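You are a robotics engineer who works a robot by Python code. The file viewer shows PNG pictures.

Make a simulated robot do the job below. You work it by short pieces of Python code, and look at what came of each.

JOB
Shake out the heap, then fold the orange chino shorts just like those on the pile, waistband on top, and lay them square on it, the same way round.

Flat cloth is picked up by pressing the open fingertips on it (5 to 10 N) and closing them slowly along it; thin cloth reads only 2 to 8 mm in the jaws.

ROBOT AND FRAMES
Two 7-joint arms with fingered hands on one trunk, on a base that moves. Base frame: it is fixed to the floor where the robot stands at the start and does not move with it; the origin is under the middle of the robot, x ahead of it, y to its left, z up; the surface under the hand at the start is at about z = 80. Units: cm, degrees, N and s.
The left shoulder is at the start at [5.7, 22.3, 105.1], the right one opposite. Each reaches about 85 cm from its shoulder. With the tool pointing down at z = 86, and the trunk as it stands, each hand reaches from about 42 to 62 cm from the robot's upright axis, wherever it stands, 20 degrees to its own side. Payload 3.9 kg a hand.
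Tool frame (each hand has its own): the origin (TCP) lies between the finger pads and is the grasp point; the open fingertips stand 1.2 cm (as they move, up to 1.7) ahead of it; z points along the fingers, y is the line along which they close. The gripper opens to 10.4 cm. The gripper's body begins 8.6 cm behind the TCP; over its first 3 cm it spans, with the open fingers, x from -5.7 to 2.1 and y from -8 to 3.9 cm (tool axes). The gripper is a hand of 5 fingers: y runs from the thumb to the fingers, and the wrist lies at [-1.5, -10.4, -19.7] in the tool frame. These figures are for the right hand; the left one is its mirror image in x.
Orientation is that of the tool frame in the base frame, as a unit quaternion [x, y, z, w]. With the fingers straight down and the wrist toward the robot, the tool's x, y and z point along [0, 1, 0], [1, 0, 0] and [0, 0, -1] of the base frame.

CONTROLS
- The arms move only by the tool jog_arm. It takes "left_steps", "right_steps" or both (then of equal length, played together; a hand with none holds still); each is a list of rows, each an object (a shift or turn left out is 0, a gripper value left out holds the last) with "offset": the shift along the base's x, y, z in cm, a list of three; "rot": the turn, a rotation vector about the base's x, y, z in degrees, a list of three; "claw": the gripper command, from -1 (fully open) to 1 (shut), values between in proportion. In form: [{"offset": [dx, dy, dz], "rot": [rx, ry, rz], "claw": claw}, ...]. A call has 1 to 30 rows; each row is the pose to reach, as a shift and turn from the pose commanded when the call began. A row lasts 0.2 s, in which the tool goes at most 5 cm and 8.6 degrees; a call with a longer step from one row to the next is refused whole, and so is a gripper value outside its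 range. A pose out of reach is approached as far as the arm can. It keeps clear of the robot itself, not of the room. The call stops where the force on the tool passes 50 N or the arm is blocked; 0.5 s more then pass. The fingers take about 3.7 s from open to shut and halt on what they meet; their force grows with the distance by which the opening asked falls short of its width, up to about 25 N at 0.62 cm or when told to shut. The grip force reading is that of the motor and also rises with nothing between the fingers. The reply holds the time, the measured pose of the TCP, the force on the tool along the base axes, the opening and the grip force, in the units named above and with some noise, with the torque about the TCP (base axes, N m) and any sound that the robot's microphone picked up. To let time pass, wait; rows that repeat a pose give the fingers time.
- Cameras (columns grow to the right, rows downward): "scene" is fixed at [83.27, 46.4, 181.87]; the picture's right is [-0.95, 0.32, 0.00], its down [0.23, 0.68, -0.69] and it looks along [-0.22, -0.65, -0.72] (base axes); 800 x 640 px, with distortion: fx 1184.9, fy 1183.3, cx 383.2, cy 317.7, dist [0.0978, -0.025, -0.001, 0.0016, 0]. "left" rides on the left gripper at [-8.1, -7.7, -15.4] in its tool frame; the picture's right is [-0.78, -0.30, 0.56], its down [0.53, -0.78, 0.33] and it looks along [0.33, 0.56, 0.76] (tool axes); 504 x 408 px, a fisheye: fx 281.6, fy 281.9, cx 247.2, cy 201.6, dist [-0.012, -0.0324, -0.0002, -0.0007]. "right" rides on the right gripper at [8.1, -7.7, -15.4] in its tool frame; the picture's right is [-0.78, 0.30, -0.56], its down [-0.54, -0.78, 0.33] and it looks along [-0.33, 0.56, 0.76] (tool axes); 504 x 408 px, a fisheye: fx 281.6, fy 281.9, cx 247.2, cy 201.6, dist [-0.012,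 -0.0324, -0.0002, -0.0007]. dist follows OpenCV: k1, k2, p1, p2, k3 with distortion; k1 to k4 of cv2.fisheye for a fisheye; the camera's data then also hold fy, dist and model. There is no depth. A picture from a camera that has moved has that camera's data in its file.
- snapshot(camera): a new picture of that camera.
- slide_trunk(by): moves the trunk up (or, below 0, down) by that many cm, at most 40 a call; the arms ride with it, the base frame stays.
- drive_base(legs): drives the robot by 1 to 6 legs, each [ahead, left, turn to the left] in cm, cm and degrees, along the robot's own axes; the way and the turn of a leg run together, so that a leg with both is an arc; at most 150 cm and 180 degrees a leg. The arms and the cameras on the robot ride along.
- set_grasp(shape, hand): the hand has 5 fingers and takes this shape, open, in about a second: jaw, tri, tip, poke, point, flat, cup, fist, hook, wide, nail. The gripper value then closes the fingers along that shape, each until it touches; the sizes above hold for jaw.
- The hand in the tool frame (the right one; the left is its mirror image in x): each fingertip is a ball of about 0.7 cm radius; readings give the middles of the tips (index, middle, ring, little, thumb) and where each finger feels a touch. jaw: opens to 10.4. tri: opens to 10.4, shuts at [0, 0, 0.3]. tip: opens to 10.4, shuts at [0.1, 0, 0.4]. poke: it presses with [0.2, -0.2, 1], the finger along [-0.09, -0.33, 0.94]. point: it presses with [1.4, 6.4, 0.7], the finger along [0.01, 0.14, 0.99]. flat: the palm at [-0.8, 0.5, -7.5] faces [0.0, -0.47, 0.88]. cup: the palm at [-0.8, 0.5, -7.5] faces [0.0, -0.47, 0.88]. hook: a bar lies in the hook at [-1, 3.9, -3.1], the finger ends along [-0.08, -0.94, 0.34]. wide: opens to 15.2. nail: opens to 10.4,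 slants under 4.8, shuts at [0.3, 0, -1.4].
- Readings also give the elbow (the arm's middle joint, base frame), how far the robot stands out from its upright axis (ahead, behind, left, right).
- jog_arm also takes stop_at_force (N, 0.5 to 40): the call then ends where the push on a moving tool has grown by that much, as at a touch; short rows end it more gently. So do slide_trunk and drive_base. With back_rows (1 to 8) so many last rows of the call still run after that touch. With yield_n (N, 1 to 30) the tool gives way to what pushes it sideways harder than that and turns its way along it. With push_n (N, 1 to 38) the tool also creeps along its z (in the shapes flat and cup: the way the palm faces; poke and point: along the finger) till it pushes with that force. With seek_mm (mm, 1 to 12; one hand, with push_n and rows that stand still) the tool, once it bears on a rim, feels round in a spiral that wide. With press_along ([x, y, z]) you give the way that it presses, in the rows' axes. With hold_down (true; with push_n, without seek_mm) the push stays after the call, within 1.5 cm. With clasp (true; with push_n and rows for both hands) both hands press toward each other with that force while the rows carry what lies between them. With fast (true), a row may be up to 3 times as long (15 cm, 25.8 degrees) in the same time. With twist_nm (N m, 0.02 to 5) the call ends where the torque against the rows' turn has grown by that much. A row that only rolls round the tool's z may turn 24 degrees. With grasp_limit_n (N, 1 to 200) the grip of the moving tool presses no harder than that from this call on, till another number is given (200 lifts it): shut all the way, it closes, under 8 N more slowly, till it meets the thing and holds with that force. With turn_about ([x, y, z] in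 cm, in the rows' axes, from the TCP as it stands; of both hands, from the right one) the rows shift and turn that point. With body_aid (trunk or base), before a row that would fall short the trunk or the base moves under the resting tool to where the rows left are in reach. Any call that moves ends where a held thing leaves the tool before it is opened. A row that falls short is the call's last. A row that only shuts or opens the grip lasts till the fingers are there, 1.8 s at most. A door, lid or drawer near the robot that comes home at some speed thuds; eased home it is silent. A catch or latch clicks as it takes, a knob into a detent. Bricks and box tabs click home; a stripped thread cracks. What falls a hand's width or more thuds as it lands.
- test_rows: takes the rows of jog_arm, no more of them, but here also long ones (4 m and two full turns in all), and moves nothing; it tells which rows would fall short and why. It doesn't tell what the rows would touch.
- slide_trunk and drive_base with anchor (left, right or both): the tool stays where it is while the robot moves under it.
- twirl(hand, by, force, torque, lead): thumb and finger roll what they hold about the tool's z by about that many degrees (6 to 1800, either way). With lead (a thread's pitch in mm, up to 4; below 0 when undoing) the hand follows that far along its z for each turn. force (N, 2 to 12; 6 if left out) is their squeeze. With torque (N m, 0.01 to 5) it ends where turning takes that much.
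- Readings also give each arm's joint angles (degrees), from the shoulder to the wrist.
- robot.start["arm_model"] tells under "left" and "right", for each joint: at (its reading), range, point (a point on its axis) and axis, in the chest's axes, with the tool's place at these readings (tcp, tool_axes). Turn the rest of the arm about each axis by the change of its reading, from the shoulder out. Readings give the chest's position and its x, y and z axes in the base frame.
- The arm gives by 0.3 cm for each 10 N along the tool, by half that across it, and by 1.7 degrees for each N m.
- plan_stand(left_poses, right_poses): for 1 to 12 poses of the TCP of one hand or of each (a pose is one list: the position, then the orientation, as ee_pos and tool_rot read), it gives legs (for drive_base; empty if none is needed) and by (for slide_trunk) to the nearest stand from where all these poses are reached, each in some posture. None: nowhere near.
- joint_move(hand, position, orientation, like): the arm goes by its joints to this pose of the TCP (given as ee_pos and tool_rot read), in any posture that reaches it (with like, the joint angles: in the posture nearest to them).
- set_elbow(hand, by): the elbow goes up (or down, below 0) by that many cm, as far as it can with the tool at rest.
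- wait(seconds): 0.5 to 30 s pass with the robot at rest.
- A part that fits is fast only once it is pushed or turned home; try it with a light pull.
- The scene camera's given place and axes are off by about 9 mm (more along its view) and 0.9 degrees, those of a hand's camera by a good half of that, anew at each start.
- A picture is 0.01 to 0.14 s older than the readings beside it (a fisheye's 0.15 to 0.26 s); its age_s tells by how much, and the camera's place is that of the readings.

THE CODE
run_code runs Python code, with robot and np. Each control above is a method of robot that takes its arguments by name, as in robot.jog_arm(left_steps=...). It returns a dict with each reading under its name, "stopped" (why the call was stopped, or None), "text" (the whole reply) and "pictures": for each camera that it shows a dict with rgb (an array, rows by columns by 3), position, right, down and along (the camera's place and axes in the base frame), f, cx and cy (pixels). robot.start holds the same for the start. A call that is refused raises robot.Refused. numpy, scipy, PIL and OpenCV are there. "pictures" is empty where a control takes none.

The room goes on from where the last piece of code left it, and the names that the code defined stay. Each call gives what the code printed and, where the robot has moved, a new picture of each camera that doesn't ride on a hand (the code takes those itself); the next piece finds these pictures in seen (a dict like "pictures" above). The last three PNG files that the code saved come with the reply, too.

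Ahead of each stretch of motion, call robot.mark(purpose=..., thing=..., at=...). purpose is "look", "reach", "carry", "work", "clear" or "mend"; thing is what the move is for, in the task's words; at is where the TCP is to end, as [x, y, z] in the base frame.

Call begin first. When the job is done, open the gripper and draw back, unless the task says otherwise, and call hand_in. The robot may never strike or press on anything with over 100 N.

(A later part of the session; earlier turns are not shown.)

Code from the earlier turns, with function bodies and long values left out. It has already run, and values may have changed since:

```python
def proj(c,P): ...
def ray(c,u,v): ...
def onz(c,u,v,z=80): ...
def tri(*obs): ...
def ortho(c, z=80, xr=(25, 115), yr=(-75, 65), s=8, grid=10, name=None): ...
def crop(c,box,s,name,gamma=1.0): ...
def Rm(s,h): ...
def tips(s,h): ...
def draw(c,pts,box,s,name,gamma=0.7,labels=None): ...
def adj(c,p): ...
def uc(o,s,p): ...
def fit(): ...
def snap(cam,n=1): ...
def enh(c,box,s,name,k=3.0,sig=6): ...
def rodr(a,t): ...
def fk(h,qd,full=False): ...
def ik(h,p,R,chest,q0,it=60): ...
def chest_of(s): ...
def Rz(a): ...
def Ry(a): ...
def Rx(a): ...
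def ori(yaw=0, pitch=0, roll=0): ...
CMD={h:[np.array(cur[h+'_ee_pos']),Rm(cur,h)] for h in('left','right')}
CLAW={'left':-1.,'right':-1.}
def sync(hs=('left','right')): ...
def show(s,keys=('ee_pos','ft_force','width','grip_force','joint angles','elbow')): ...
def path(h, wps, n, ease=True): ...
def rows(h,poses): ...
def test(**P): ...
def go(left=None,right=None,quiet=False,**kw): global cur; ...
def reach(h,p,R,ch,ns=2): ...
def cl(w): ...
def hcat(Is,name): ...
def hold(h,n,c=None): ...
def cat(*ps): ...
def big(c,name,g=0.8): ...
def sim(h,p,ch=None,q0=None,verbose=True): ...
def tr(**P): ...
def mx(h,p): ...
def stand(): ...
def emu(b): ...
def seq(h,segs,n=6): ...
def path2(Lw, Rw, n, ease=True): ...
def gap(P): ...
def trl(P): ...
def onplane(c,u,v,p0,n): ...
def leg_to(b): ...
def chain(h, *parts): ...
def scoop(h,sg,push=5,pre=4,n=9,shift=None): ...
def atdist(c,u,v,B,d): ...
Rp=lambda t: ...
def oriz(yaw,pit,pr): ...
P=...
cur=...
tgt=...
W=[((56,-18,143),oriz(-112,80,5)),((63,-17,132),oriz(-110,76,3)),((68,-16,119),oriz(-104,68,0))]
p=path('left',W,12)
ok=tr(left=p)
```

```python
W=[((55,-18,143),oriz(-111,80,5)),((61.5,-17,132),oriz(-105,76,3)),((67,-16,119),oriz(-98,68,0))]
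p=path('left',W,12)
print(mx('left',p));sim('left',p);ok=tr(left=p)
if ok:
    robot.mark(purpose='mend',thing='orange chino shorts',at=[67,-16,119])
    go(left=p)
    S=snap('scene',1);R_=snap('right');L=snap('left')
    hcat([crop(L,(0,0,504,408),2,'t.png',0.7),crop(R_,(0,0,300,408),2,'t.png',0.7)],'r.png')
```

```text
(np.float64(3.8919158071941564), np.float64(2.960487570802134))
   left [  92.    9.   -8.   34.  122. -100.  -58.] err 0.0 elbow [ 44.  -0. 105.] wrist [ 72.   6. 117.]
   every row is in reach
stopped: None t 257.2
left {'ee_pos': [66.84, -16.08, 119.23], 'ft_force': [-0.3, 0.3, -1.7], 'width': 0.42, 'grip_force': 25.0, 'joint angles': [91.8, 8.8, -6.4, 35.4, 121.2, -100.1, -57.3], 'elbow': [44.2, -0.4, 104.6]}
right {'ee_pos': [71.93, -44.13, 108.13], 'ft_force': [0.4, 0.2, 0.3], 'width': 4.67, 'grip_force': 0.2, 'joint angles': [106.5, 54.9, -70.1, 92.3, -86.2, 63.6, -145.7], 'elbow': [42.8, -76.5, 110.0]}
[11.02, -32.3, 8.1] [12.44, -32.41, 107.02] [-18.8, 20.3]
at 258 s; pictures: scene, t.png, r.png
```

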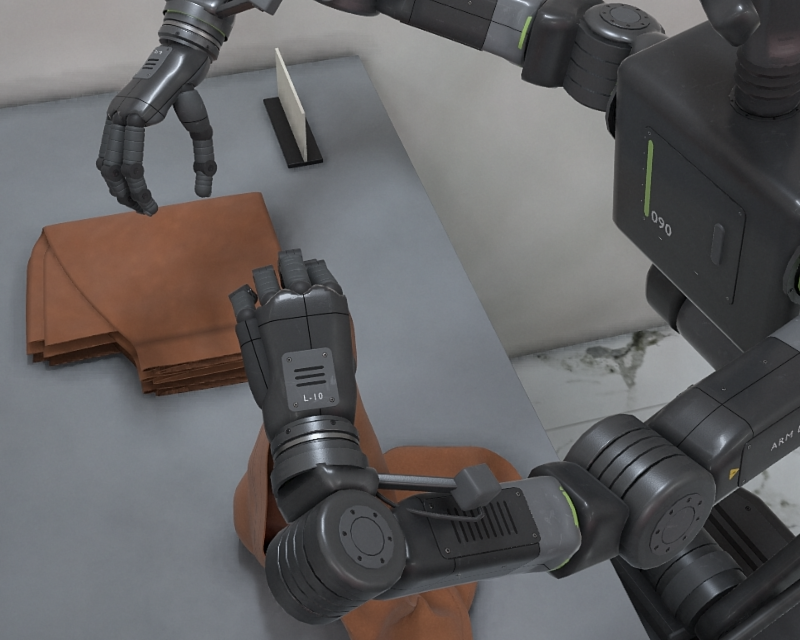

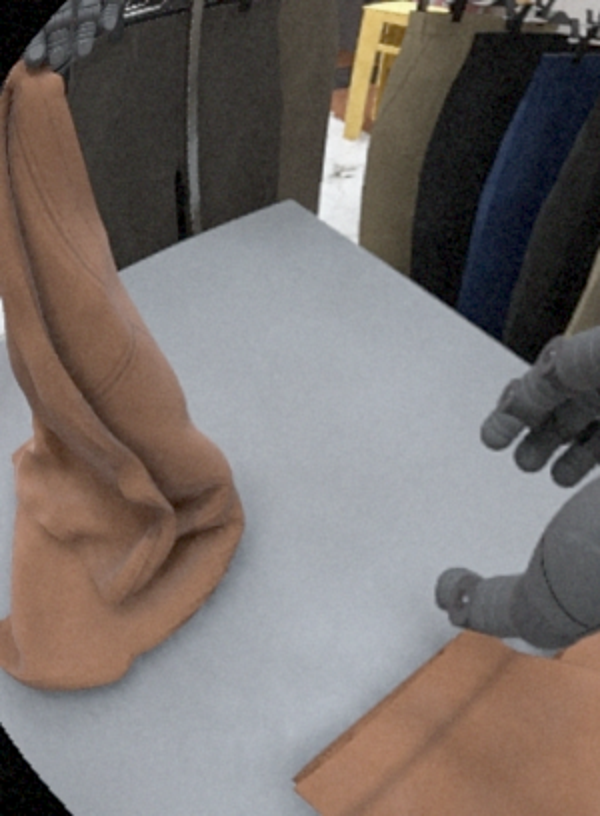

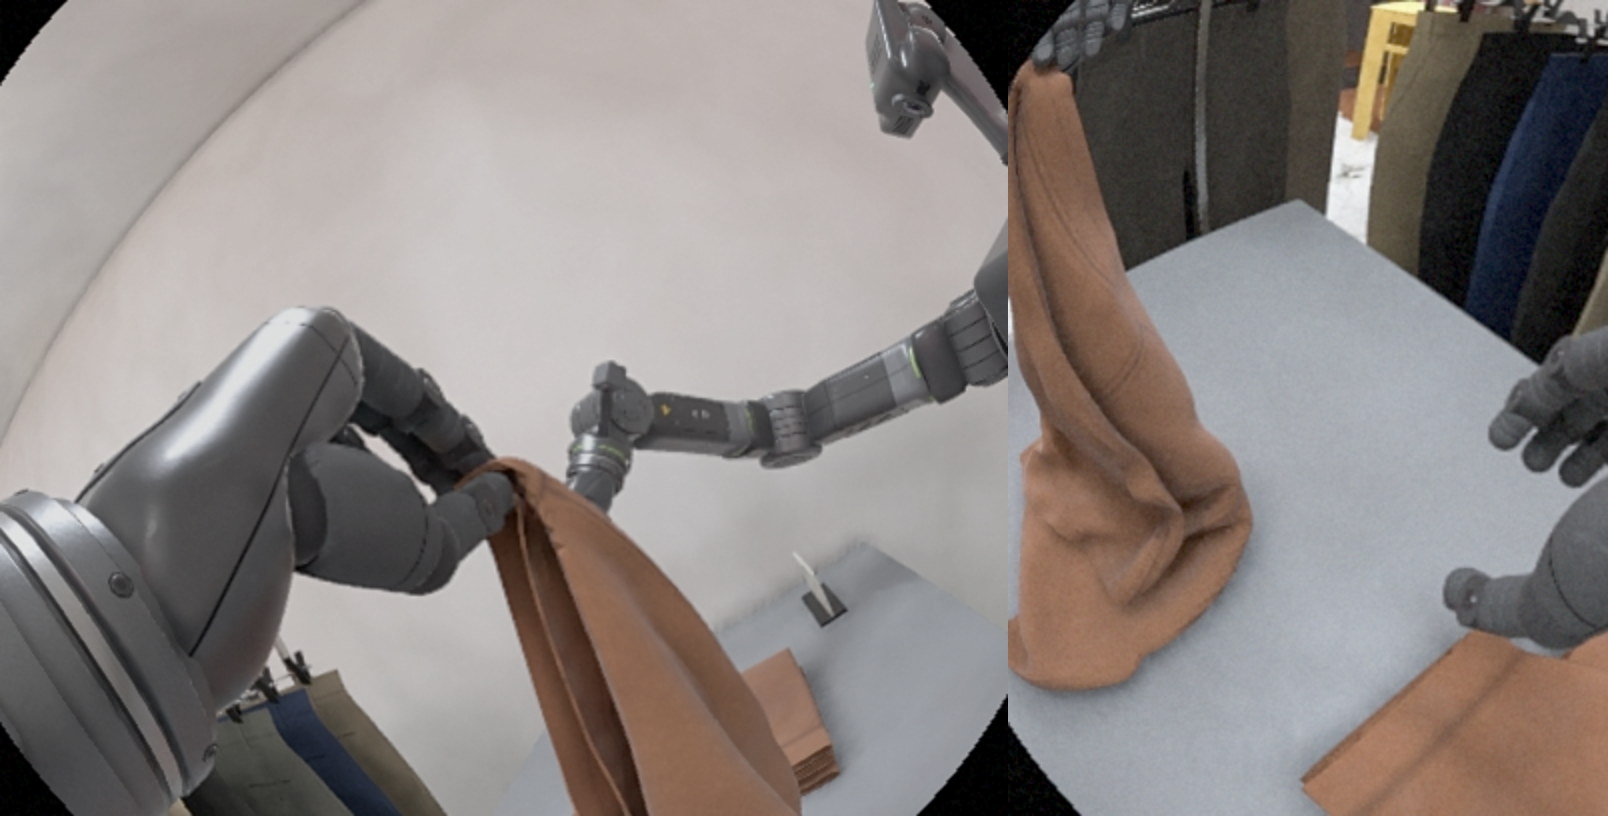

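```python
P=path2([((57,-17,113),ori(-92,52,8)),((46,-18,101),ori(-88,35,15))],[((75,-36,105),ori(22,12,14)),((77,-23,97),ori(25,15,0))],12)
print(mx('left',P['left']),mx('right',P['right']));sim('left',P['left']);sim('right',P['right']);ok=trl(P)
if ok:
    robot.mark(purpose='mend',thing='orange chino shorts',at=[46,-18,101])
    go(**P)
    S=snap('scene',2);R_=snap('right',2);L=snap('left',2)
    hcat([crop(L,(0,0,504,408),2,'t.png',0.7),crop(R_,(0,100,400,408),2,'t.png',0.7)],'r.png')
    crop(S,(180,400,540,640),4,'s.png',0.75)
```

```text
(np.float64(3.0850113424315135), np.float64(5.082253046009584)) (np.float64(2.7527450511588745), np.float64(2.7569560122167522))
   left [ 45.  32.  -3. 128. 103. -82. -30.] err 0.0 elbow [28. 10. 85.] wrist [ 42.   2. 111.]
   right [ 105.   20.  -87.   81. -125.   60. -126.] err 0.0 elbow [ 52. -58. 110.] wrist [ 64. -31. 113.]
   every row is in reach
stopped: None t 261.0
left {'ee_pos': [45.77, -17.95, 101.21], 'ft_force': [-0.2, 0.1, -0.7], 'width': 0.42, 'grip_force': 25.0, 'joint angles': [45.1, 36.6, -5.8, 128.6, 105.4, -77.9, -31.1], 'elbow': [27.2, 11.9, 86.6]}
right {'ee_pos': [76.96, -23.07, 97.2], 'ft_force': [0.5, 0.2, -0.2], 'width': 4.67, 'grip_force': 0.0, 'joint angles': [104.6, 19.7, -86.3, 81.1, -124.9, 61.3, -126.6], 'elbow': [51.5, -58.5, 110.11]}
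[11.02, -32.3, 8.1] [12.3, -32.25, 107.12] [-18.8, 20.3]
at 261 s; pictures: scene, t.png, r.png, s.png
```

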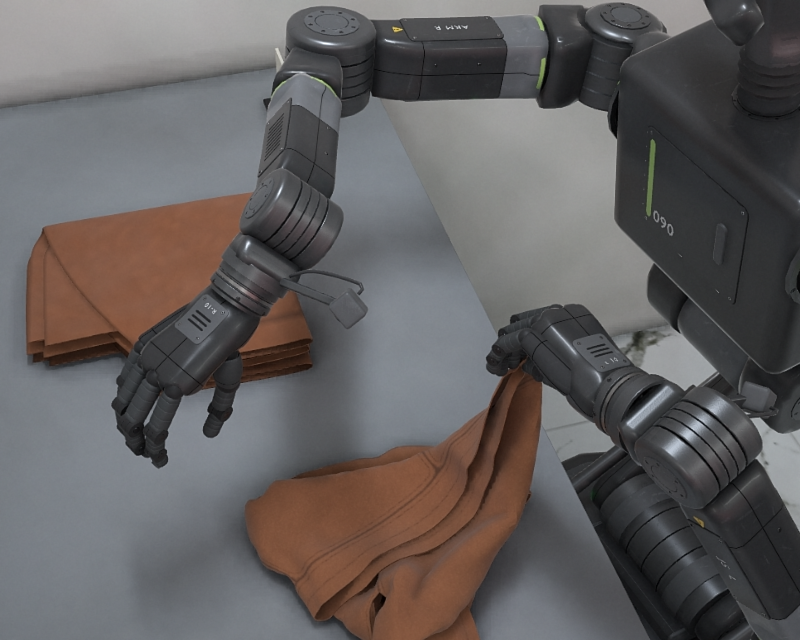

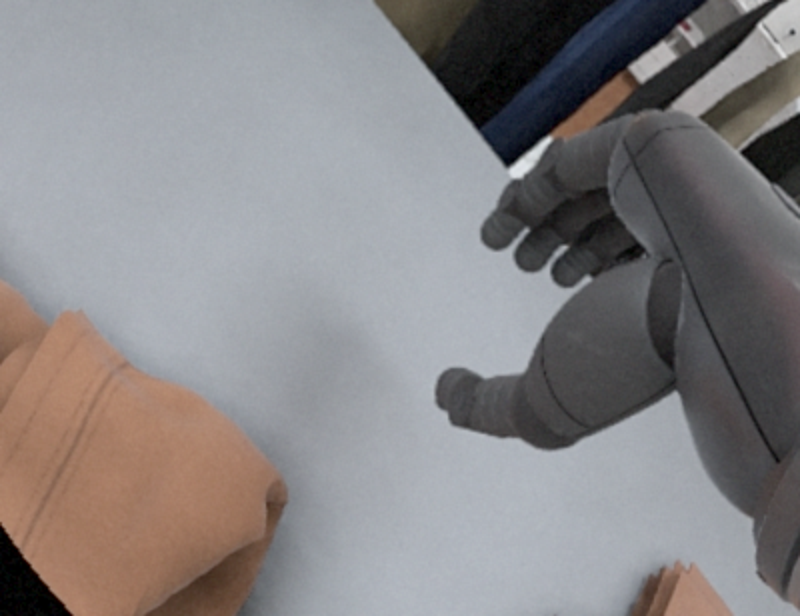

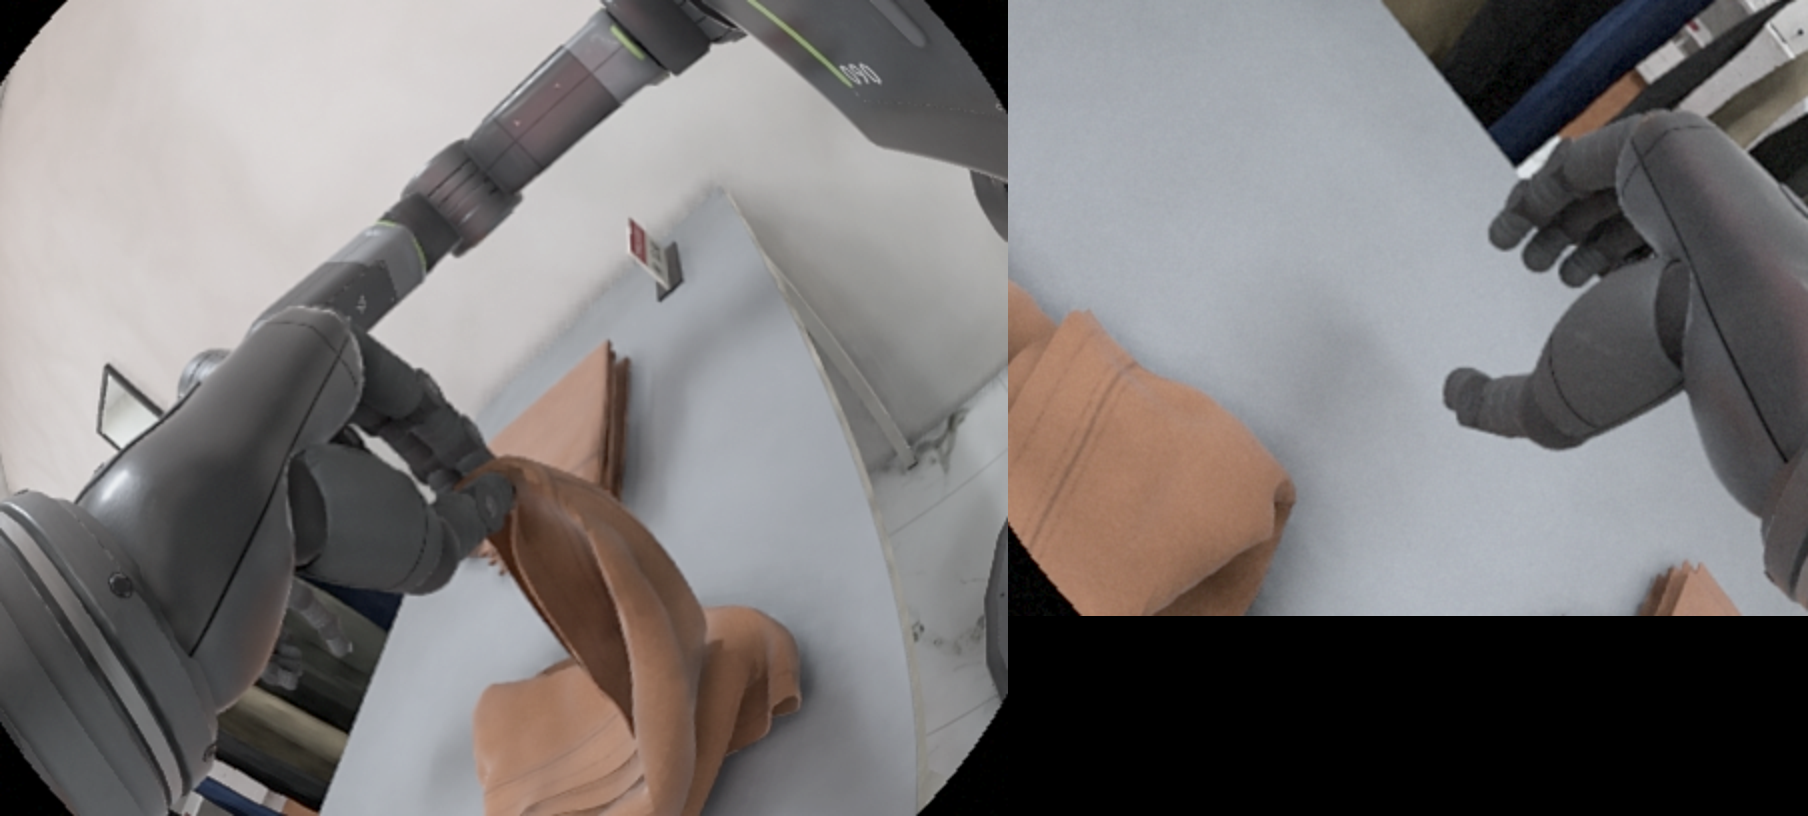

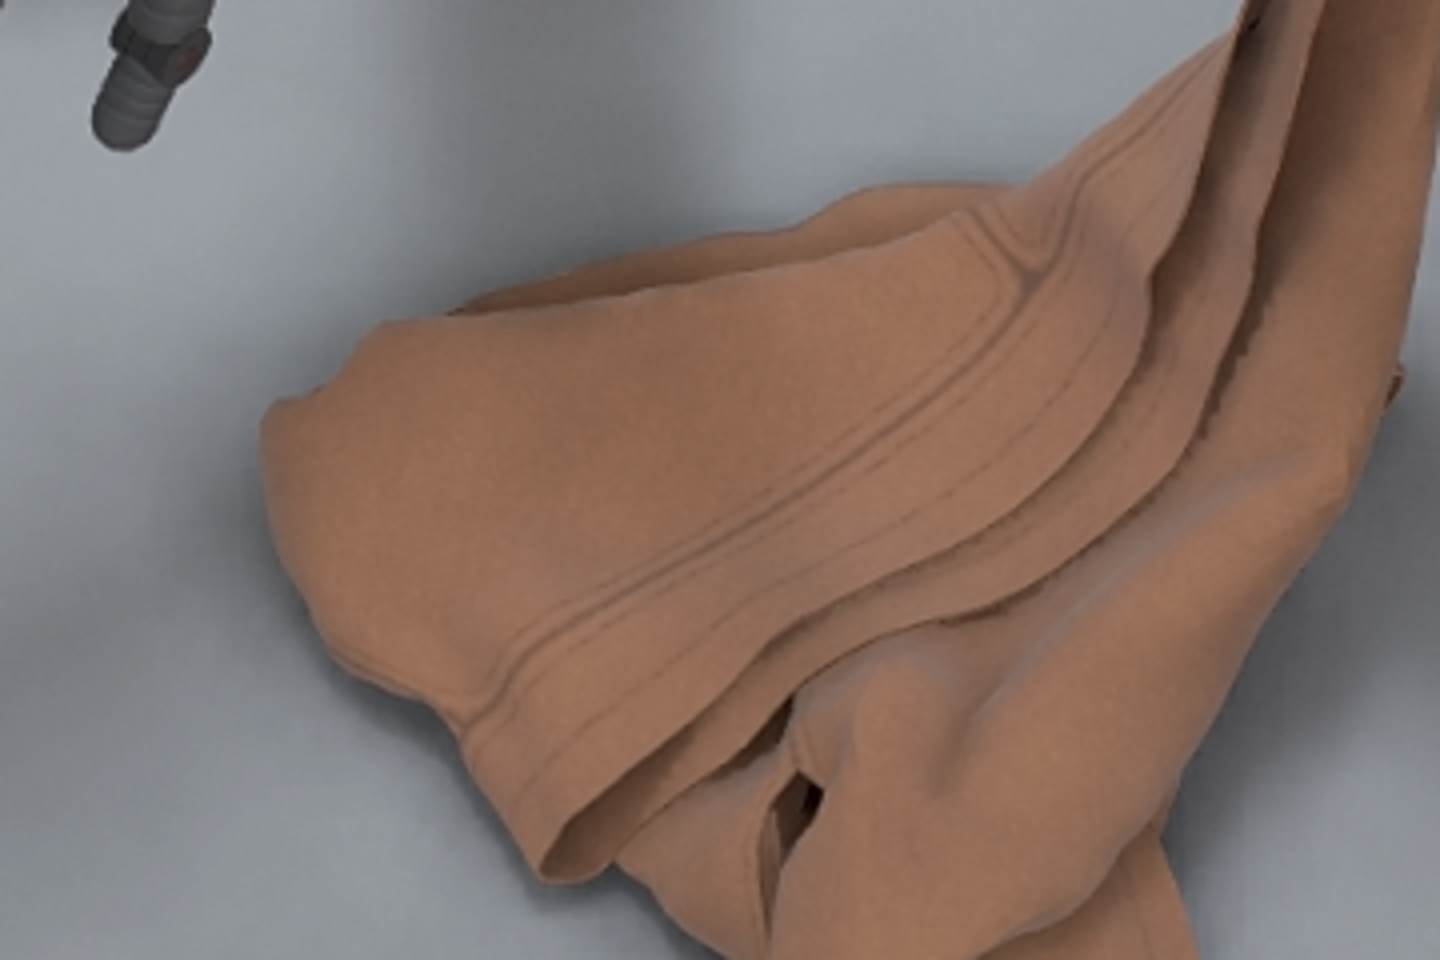

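```python
crop(R_,(0,220,160,400),6,'r.png',0.75)
a0=tri((S,316,616),(R_,36,256));a1=tri((S,296,583),(R_,64,282));print(a0,a1)
print(tri((S,264,563),(R_,100,297)), tri((S,246,505),(R_,142,345)))
print([onz(S,u,v,80.1).round(1) for u,v in[(316,625),(335,617),(296,590)]])
print(CLAW,cur['right_width'])
```

```text
(array([ 68.62, -10.86,  81.43]), [0.03, 0.03]) (array([ 69.61, -14.79,  81.77]), [0.14, 0.14])
(array([ 71.99, -18.11,  81.65]), [0.23, 0.23]) (array([ 71.91, -24.61,  82.61]), [0.1, 0.1])
[array([ 68.7, -10.7,  80.1]), array([ 66.8, -10.9,  80.1]), array([ 69.5, -15. ,  80.1])]
{'left': 1.0, 'right': 0.09615384615384615} 4.67
at 261 s; pictures: r.png
```

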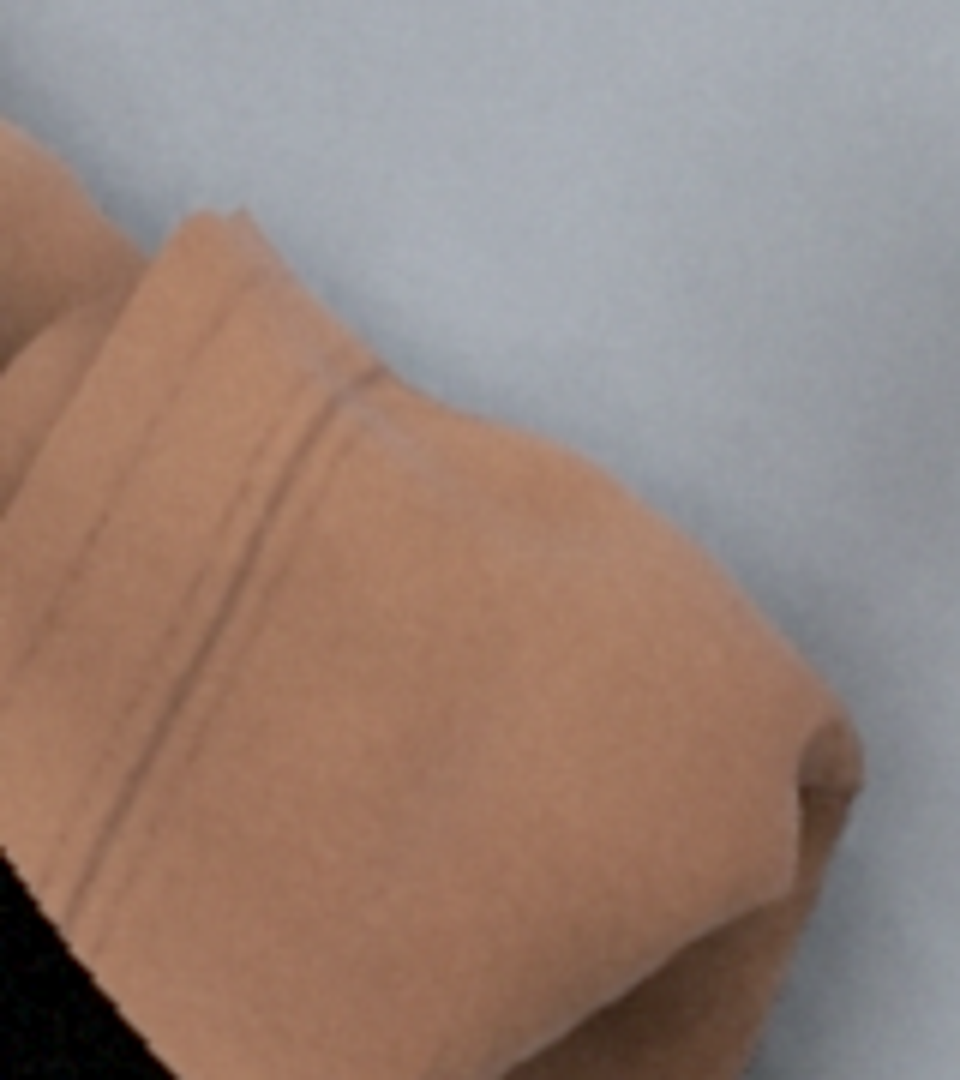

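```python
G=ori(16,-1,0);c=cl(3.4)
tg=np.array([69.7,-12.4,82.6])
p=path('right',[((72,-14.5,88),ori(19,4,0),c),(tg,G,c)],8)
print(mx('right',p));ok=tr(right=p)
if ok:
    robot.mark(purpose='reach',thing='orange chino shorts, other waist corner',at=[69.7,-12.4,81.3])
    go(right=p)
    R_=snap('right',1);S=snap('scene',1)
    hcat([crop(R_,(150,170,350,350),4,'t.png',0.75),crop(S,(220,500,400,640),4,'t.png',0.75)],'r.png')
    print(tips(cur,'right'))
```

```text
(np.float64(3.2007803676757773), np.float64(3.020463613336444))
   every row is in reach
stopped: None t 263.3
left {'ee_pos': [45.77, -17.93, 101.22], 'ft_force': [-0.1, -0.1, -0.7], 'width': 0.42, 'grip_force': 25.1, 'joint angles': [45.3, 36.5, -5.9, 128.7, 105.3, -77.9, -31.0], 'elbow': [27.3, 11.9, 86.6]}
right {'ee_pos': [69.6, -12.48, 82.72], 'ft_force': [1.0, 0.0, 0.2], 'width': 3.25, 'grip_force': 0.1, 'joint angles': [95.4, -2.9, -92.7, 64.9, -124.6, 70.0, -113.0], 'elbow': [50.9, -45.6, 104.8]}
[11.02, -32.3, 8.1] [12.29, -32.16, 107.12] [-18.8, 20.3]
[[ 71.75 -11.27  82.25]
 [ 72.34 -12.88  82.28]
 [ 72.77 -14.39  82.69]
 [ 73.45 -15.87  83.91]
 [ 67.24 -13.17  82.43]]
at 265 s; pictures: scene, t.png, r.png
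```

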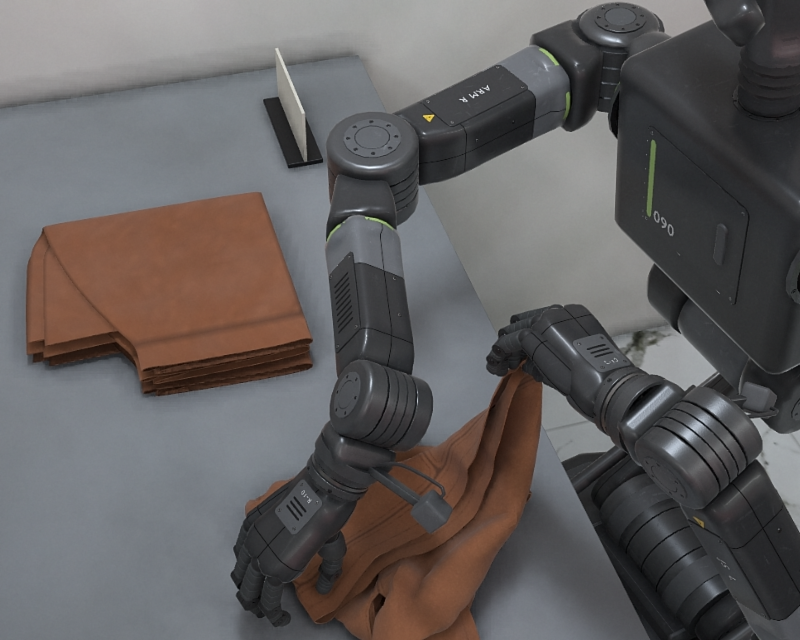

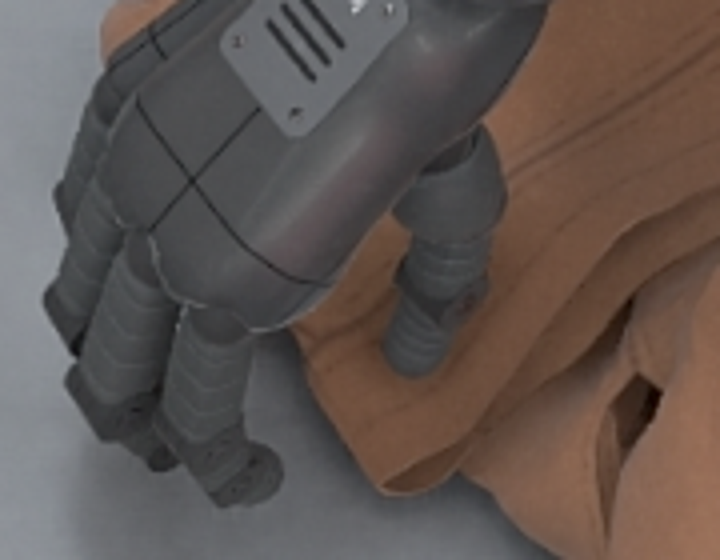

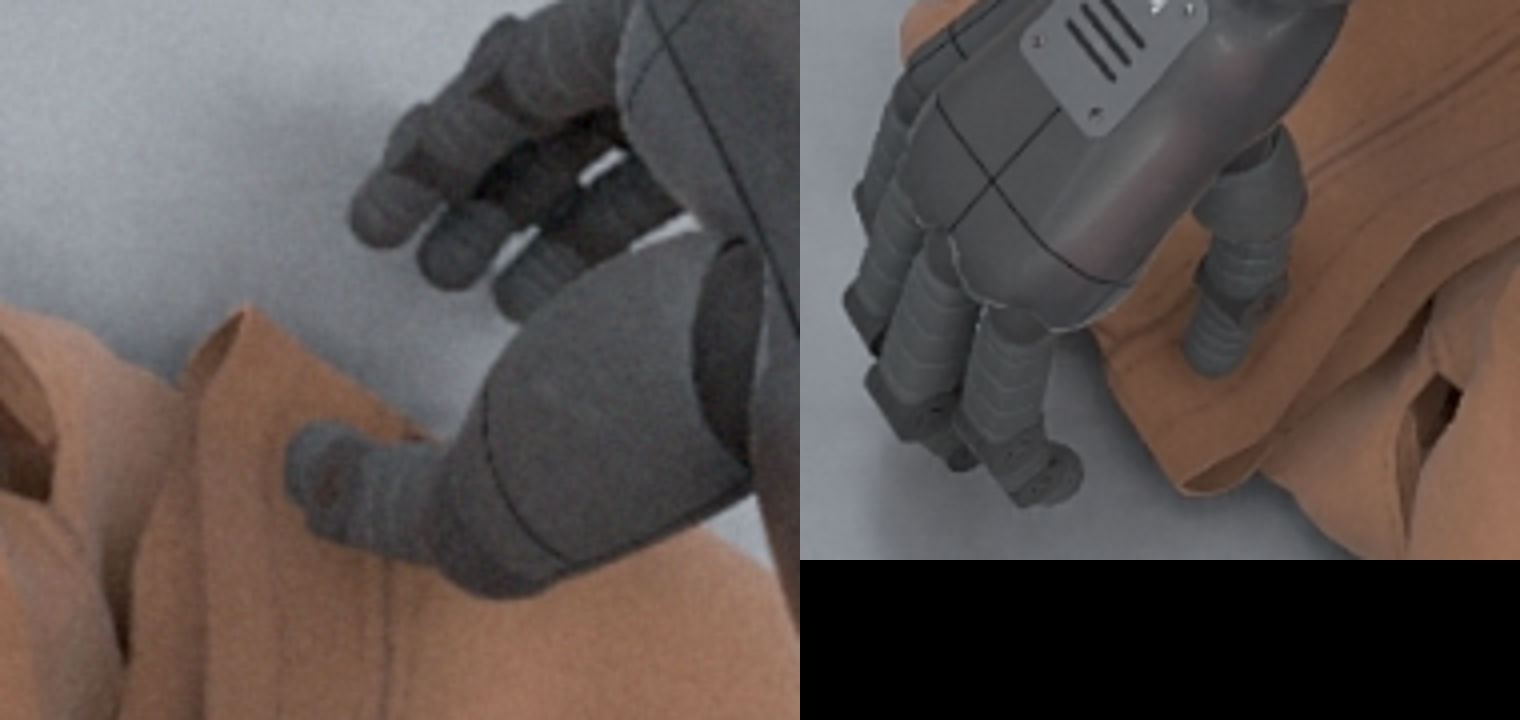

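```python
p0,G=CMD['right'];c0=CLAW['right'];d=G[:,1].copy();d[2]=0
p1=p0+[0,0,-1.3]
rw=[(p0+[0,0,-0.7],G,c0),(p1,G,c0)]+[(p1-d*1.1*(i+1)/7,G,c0+(1-c0)*(i+1)/7) for i in range(7)]+[(p1-d*1.1,G,1.0)]*2
robot.mark(purpose='reach',thing='orange chino shorts, other waist corner',at=list((p1-d*1.1).round(1)))
go(right=rw)
p=path('right',[((69.5,-13.5,86),ori(16,3,0)),((71,-16,94),ori(15,14,0))],6)
robot.mark(purpose='mend',thing='orange chino shorts',at=[71,-16,94])
go(right=p)
R_=snap('right',1);S=snap('scene',1)
hcat([crop(R_,(100,130,400,408),3,'t.png',0.75),crop(S,(180,380,540,640),3,'t.png',0.75)],'r.png')
```

```text
stopped: None t 268.0
left {'ee_pos': [45.76, -17.94, 101.22], 'ft_force': [-0.2, -0.1, -0.7], 'width': 0.42, 'grip_force': 25.2, 'joint angles': [45.2, 36.5, -5.9, 128.6, 105.3, -77.9, -31.1], 'elbow': [27.3, 11.9, 86.6]}
right {'ee_pos': [68.61, -12.79, 81.62], 'ft_force': [1.0, -0.4, 2.8], 'width': 0.0, 'grip_force': 25.1, 'joint angles': [94.6, -1.8, -93.7, 68.0, -126.0, 70.2, -110.4], 'elbow': [51.0, -46.2, 104.3]}
[11.02, -32.3, 8.1] [12.26, -32.19, 107.12] [-18.8, 20.3]
stopped: None t 270.1
left {'ee_pos': [45.77, -17.94, 101.21], 'ft_force': [-0.3, -0.1, -0.8], 'width': 0.42, 'grip_force': 25.3, 'joint angles': [45.2, 36.5, -5.8, 128.6, 105.4, -77.9, -31.1], 'elbow': [27.3, 11.9, 86.6]}
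right {'ee_pos': [70.92, -16.08, 94.22], 'ft_force': [0.8, 0.1, -0.1], 'width': 0.0, 'grip_force': 2.6, 'joint angles': [105.6, 7.4, -91.5, 83.4, -132.1, 74.1, -103.7], 'elbow': [51.7, -51.4, 110.6]}
[11.02, -32.3, 8.1] [12.29, -32.21, 107.12] [-18.8, 20.3]
at 270 s; pictures: scene, t.png, r.png
```

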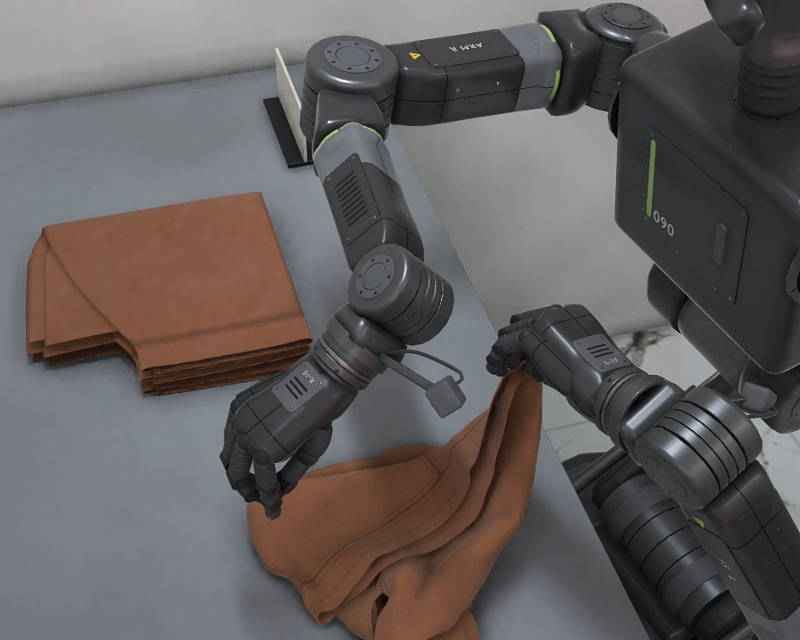

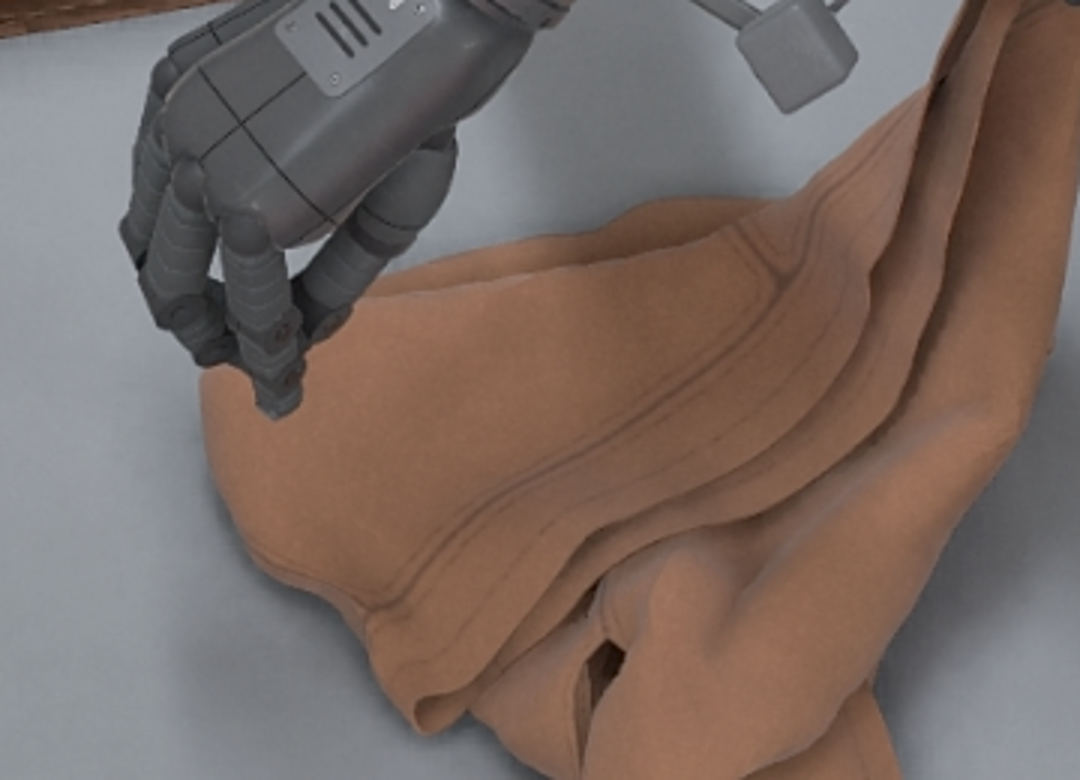

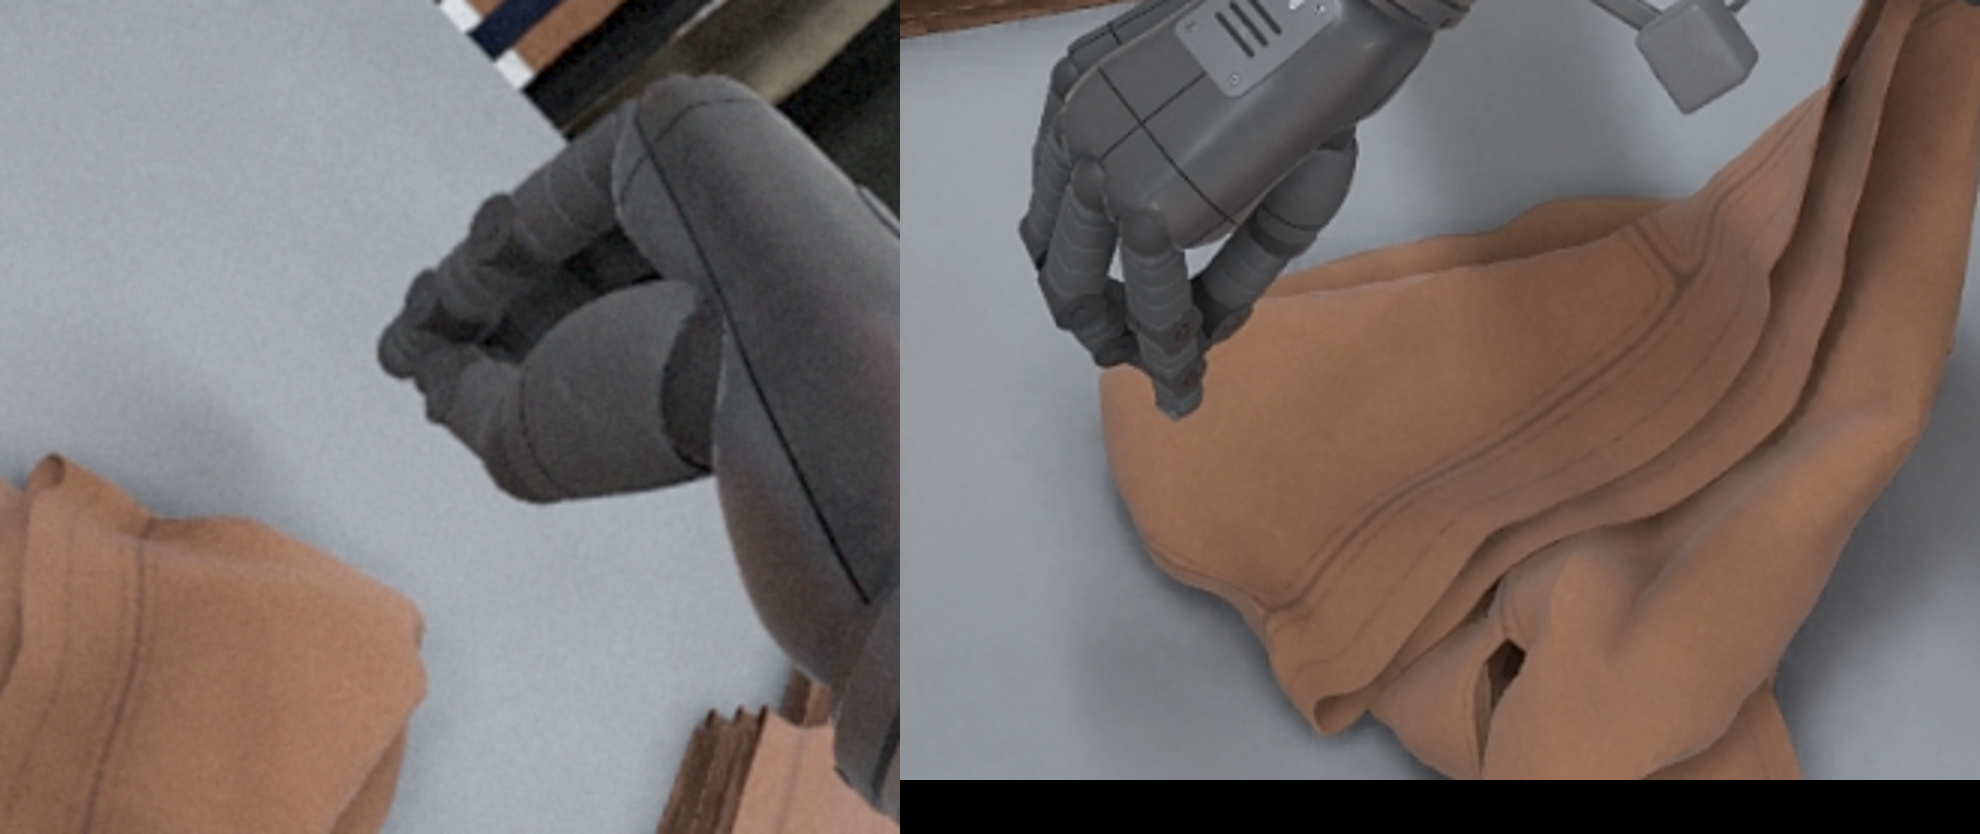

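```python
print(tri((S,320,622),(R_,116.7,282.7)),tri((S,302.7,585),(R_,149,303)))
print([onz(S,u,v,80.6).round(1) for u,v in[(320,624),(336,618),(303,598),(303,585)]])
crop(S,(270,550,400,640),9,'s.png',0.7)
```

```text
(array([ 68.49, -10.74,  80.66]), [0.19, 0.19]) (array([ 68.97, -14.51,  81.57]), [0.11, 0.11])
[array([ 68.4, -10.4,  80.6]), array([ 66.8, -10.5,  80.6]), array([ 69.2, -13.6,  80.6]), array([ 68.7, -15. ,  80.6])]
at 270 s; pictures: s.png
```

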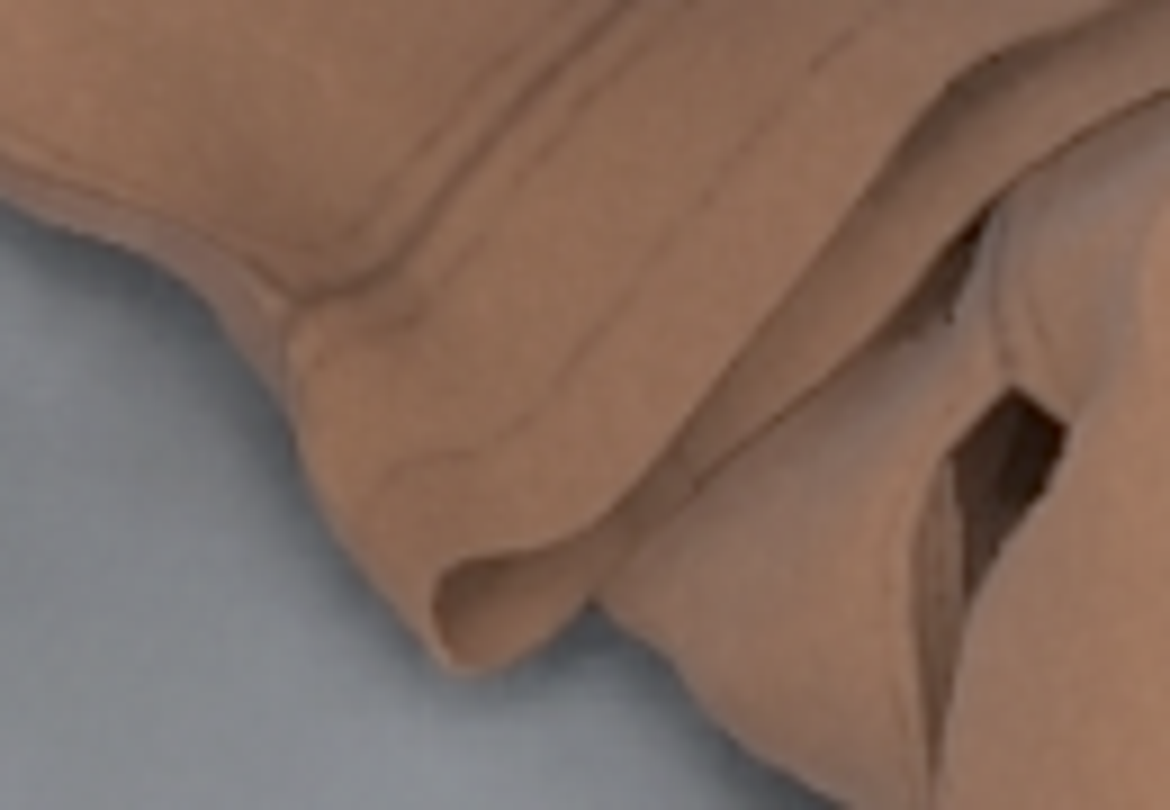

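```python
G=ori(12,-7,0);c=cl(4.2)
p=path('right',[((69.3,-13.4,86.5),ori(13,-1,0),c),((68.7,-12.7,81.9),G,c)],8)
print(mx('right',p));ok=tr(right=p)
if ok:
    robot.mark(purpose='mend',thing='orange chino shorts, other waist corner',at=[68.7,-12.7,81.4])
    go(right=p);print(tips(cur,'right'))
    go(right=scoop('right',-1,pre=3,n=8),push_n=5);print(tips(cur,'right'))
    R_=snap('right',1);S=snap('scene',1)
    hcat([crop(R_,(150,170,350,350),4,'t.png',0.75),crop(S,(220,500,400,640),4,'t.png',0.75)],'r.png')
```

```text
(np.float64(2.098211840883056), np.float64(3.814041114117568))
   every row is in reach
stopped: None t 272.2
left {'ee_pos': [45.76, -17.94, 101.23], 'ft_force': [-0.2, -0.3, -0.7], 'width': 0.42, 'grip_force': 25.2, 'joint angles': [45.3, 36.5, -5.9, 128.7, 105.3, -77.9, -31.0], 'elbow': [27.3, 11.9, 86.6]}
right {'ee_pos': [68.59, -12.74, 82.08], 'ft_force': [0.7, -0.2, 0.8], 'width': 4.2, 'grip_force': 0.0, 'joint angles': [95.7, -5.0, -92.6, 60.7, -119.0, 73.3, -113.1], 'elbow': [50.6, -44.5, 104.9]}
[11.02, -32.3, 8.1] [12.28, -32.17, 107.12] [-18.8, 20.3]
[[ 71.18 -11.65  81.42]
 [ 71.46 -13.26  81.34]
 [ 72.07 -14.93  81.78]
 [ 72.61 -16.28  82.9 ]
 [ 65.76 -13.35  82.13]]
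stopped: None t 275.7
left {'ee_pos': [45.76, -17.94, 101.21], 'ft_force': [-0.3, -0.2, -0.8], 'width': 0.42, 'grip_force': 24.6, 'joint angles': [45.2, 36.5, -5.9, 128.6, 105.3, -77.9, -31.0], 'elbow': [27.3, 11.9, 86.6]}
right {'ee_pos': [66.48, -13.16, 81.79], 'ft_force': [0.7, -0.1, 4.4], 'width': 0.0, 'grip_force': 25.2, 'joint angles': [95.7, -2.8, -93.3, 67.6, -120.1, 75.0, -108.4], 'elbow': [50.9, -45.7, 104.9]}
[11.02, -32.3, 8.1] [12.25, -32.19, 107.12] [-18.8, 20.3]
[[ 66.77 -12.49  81.36]
 [ 67.02 -14.18  81.31]
 [ 67.05 -15.86  81.73]
 [ 67.74 -17.28  82.93]
 [ 65.67 -13.35  81.54]]
at 276 s; pictures: scene, t.png, r.png
```

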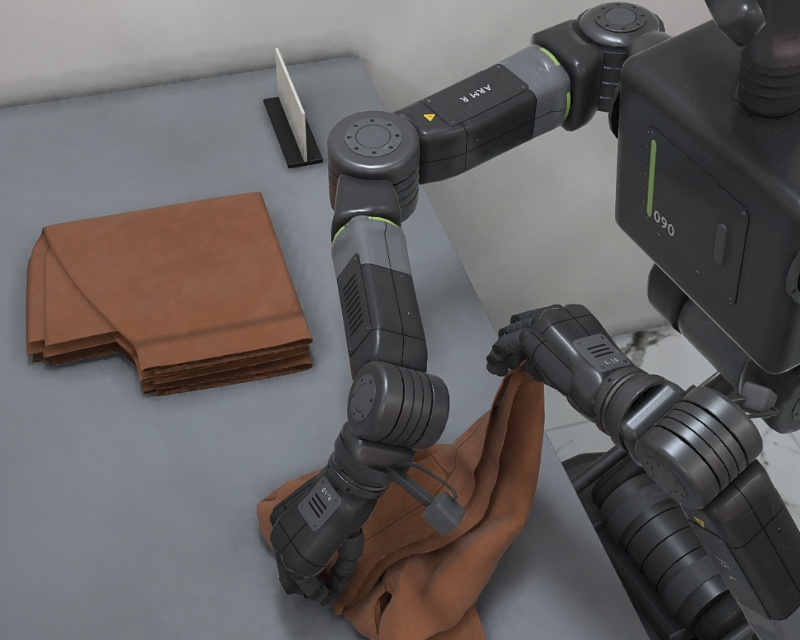

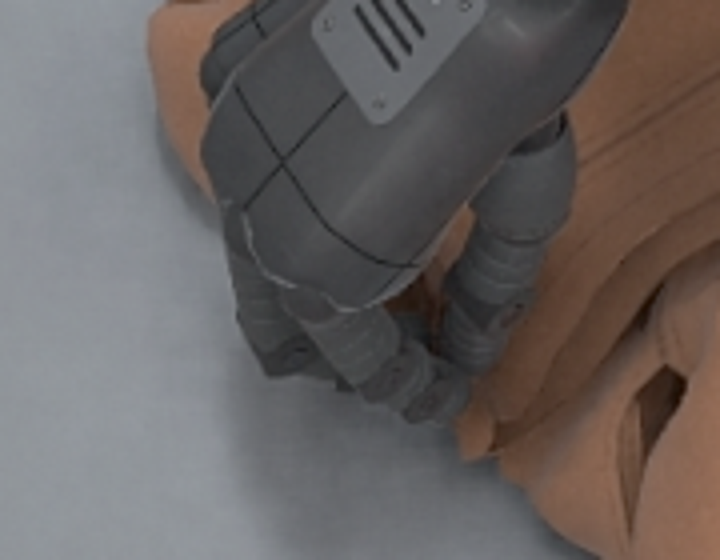

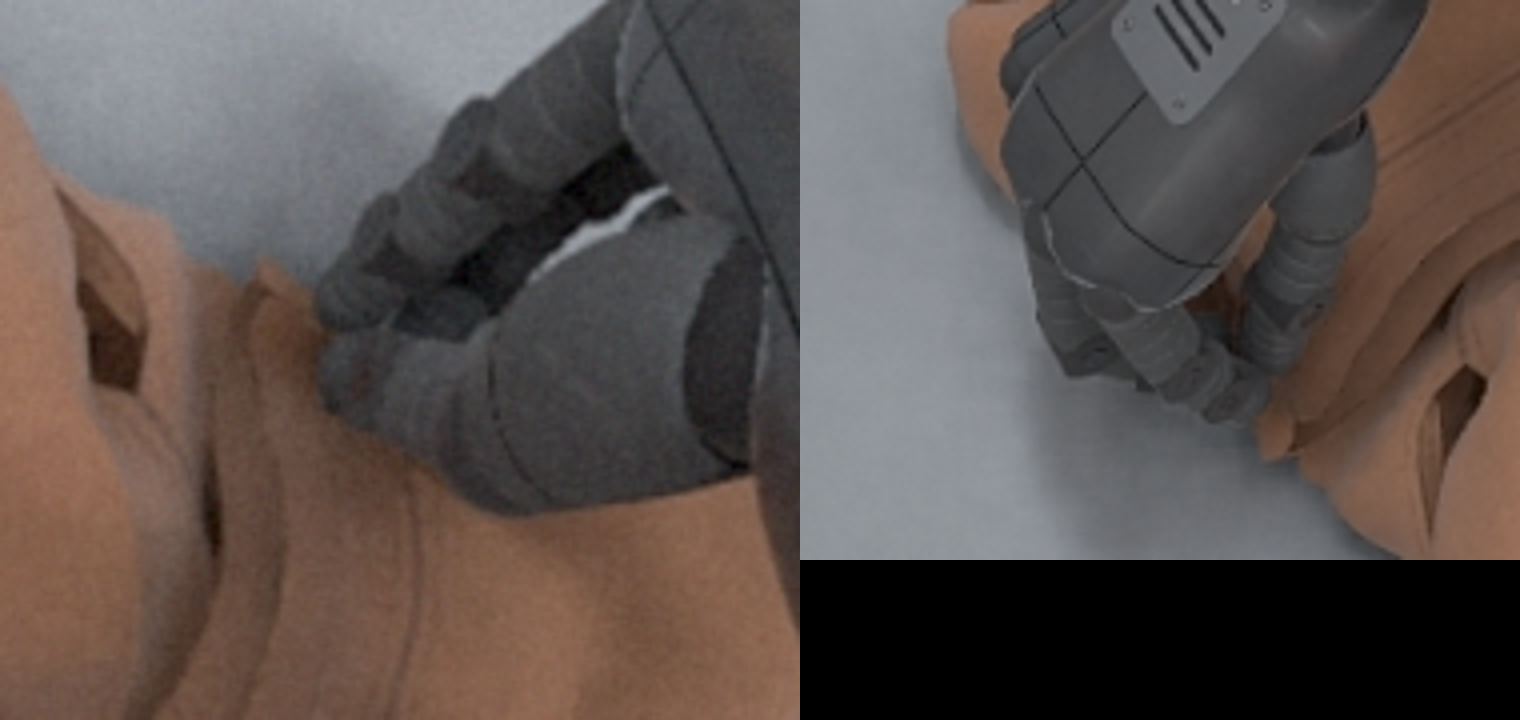

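```python
p0,G=CMD['right']
p=path('right',[(p0+[0.5,0,3.2],G)],3)
robot.mark(purpose='mend',thing='orange chino shorts, other waist corner',at=list((p0+[0.5,0,3.2]).round(1)))
go(right=p)
R_=snap('right',1);S=snap('scene',1)
hcat([crop(R_,(150,170,350,350),4,'t.png',0.75),crop(S,(220,500,400,640),4,'t.png',0.75)],'r.png')
```

```text
stopped: None t 277.1
left {'ee_pos': [45.76, -17.94, 101.23], 'ft_force': [-0.3, -0.2, -0.8], 'width': 0.42, 'grip_force': 24.7, 'joint angles': [45.3, 36.5, -5.9, 128.6, 105.3, -77.9, -31.0], 'elbow': [27.3, 11.9, 86.6]}
right {'ee_pos': [67.01, -13.29, 84.81], 'ft_force': [0.7, 0.0, -0.2], 'width': 0.0, 'grip_force': 24.9, 'joint angles': [98.5, -2.7, -91.5, 66.9, -117.6, 76.9, -110.5], 'elbow': [51.0, -45.7, 106.6]}
[11.02, -32.3, 8.1] [12.28, -32.18, 107.12] [-18.8, 20.3]
at 277 s; pictures: scene, t.png, r.png
```

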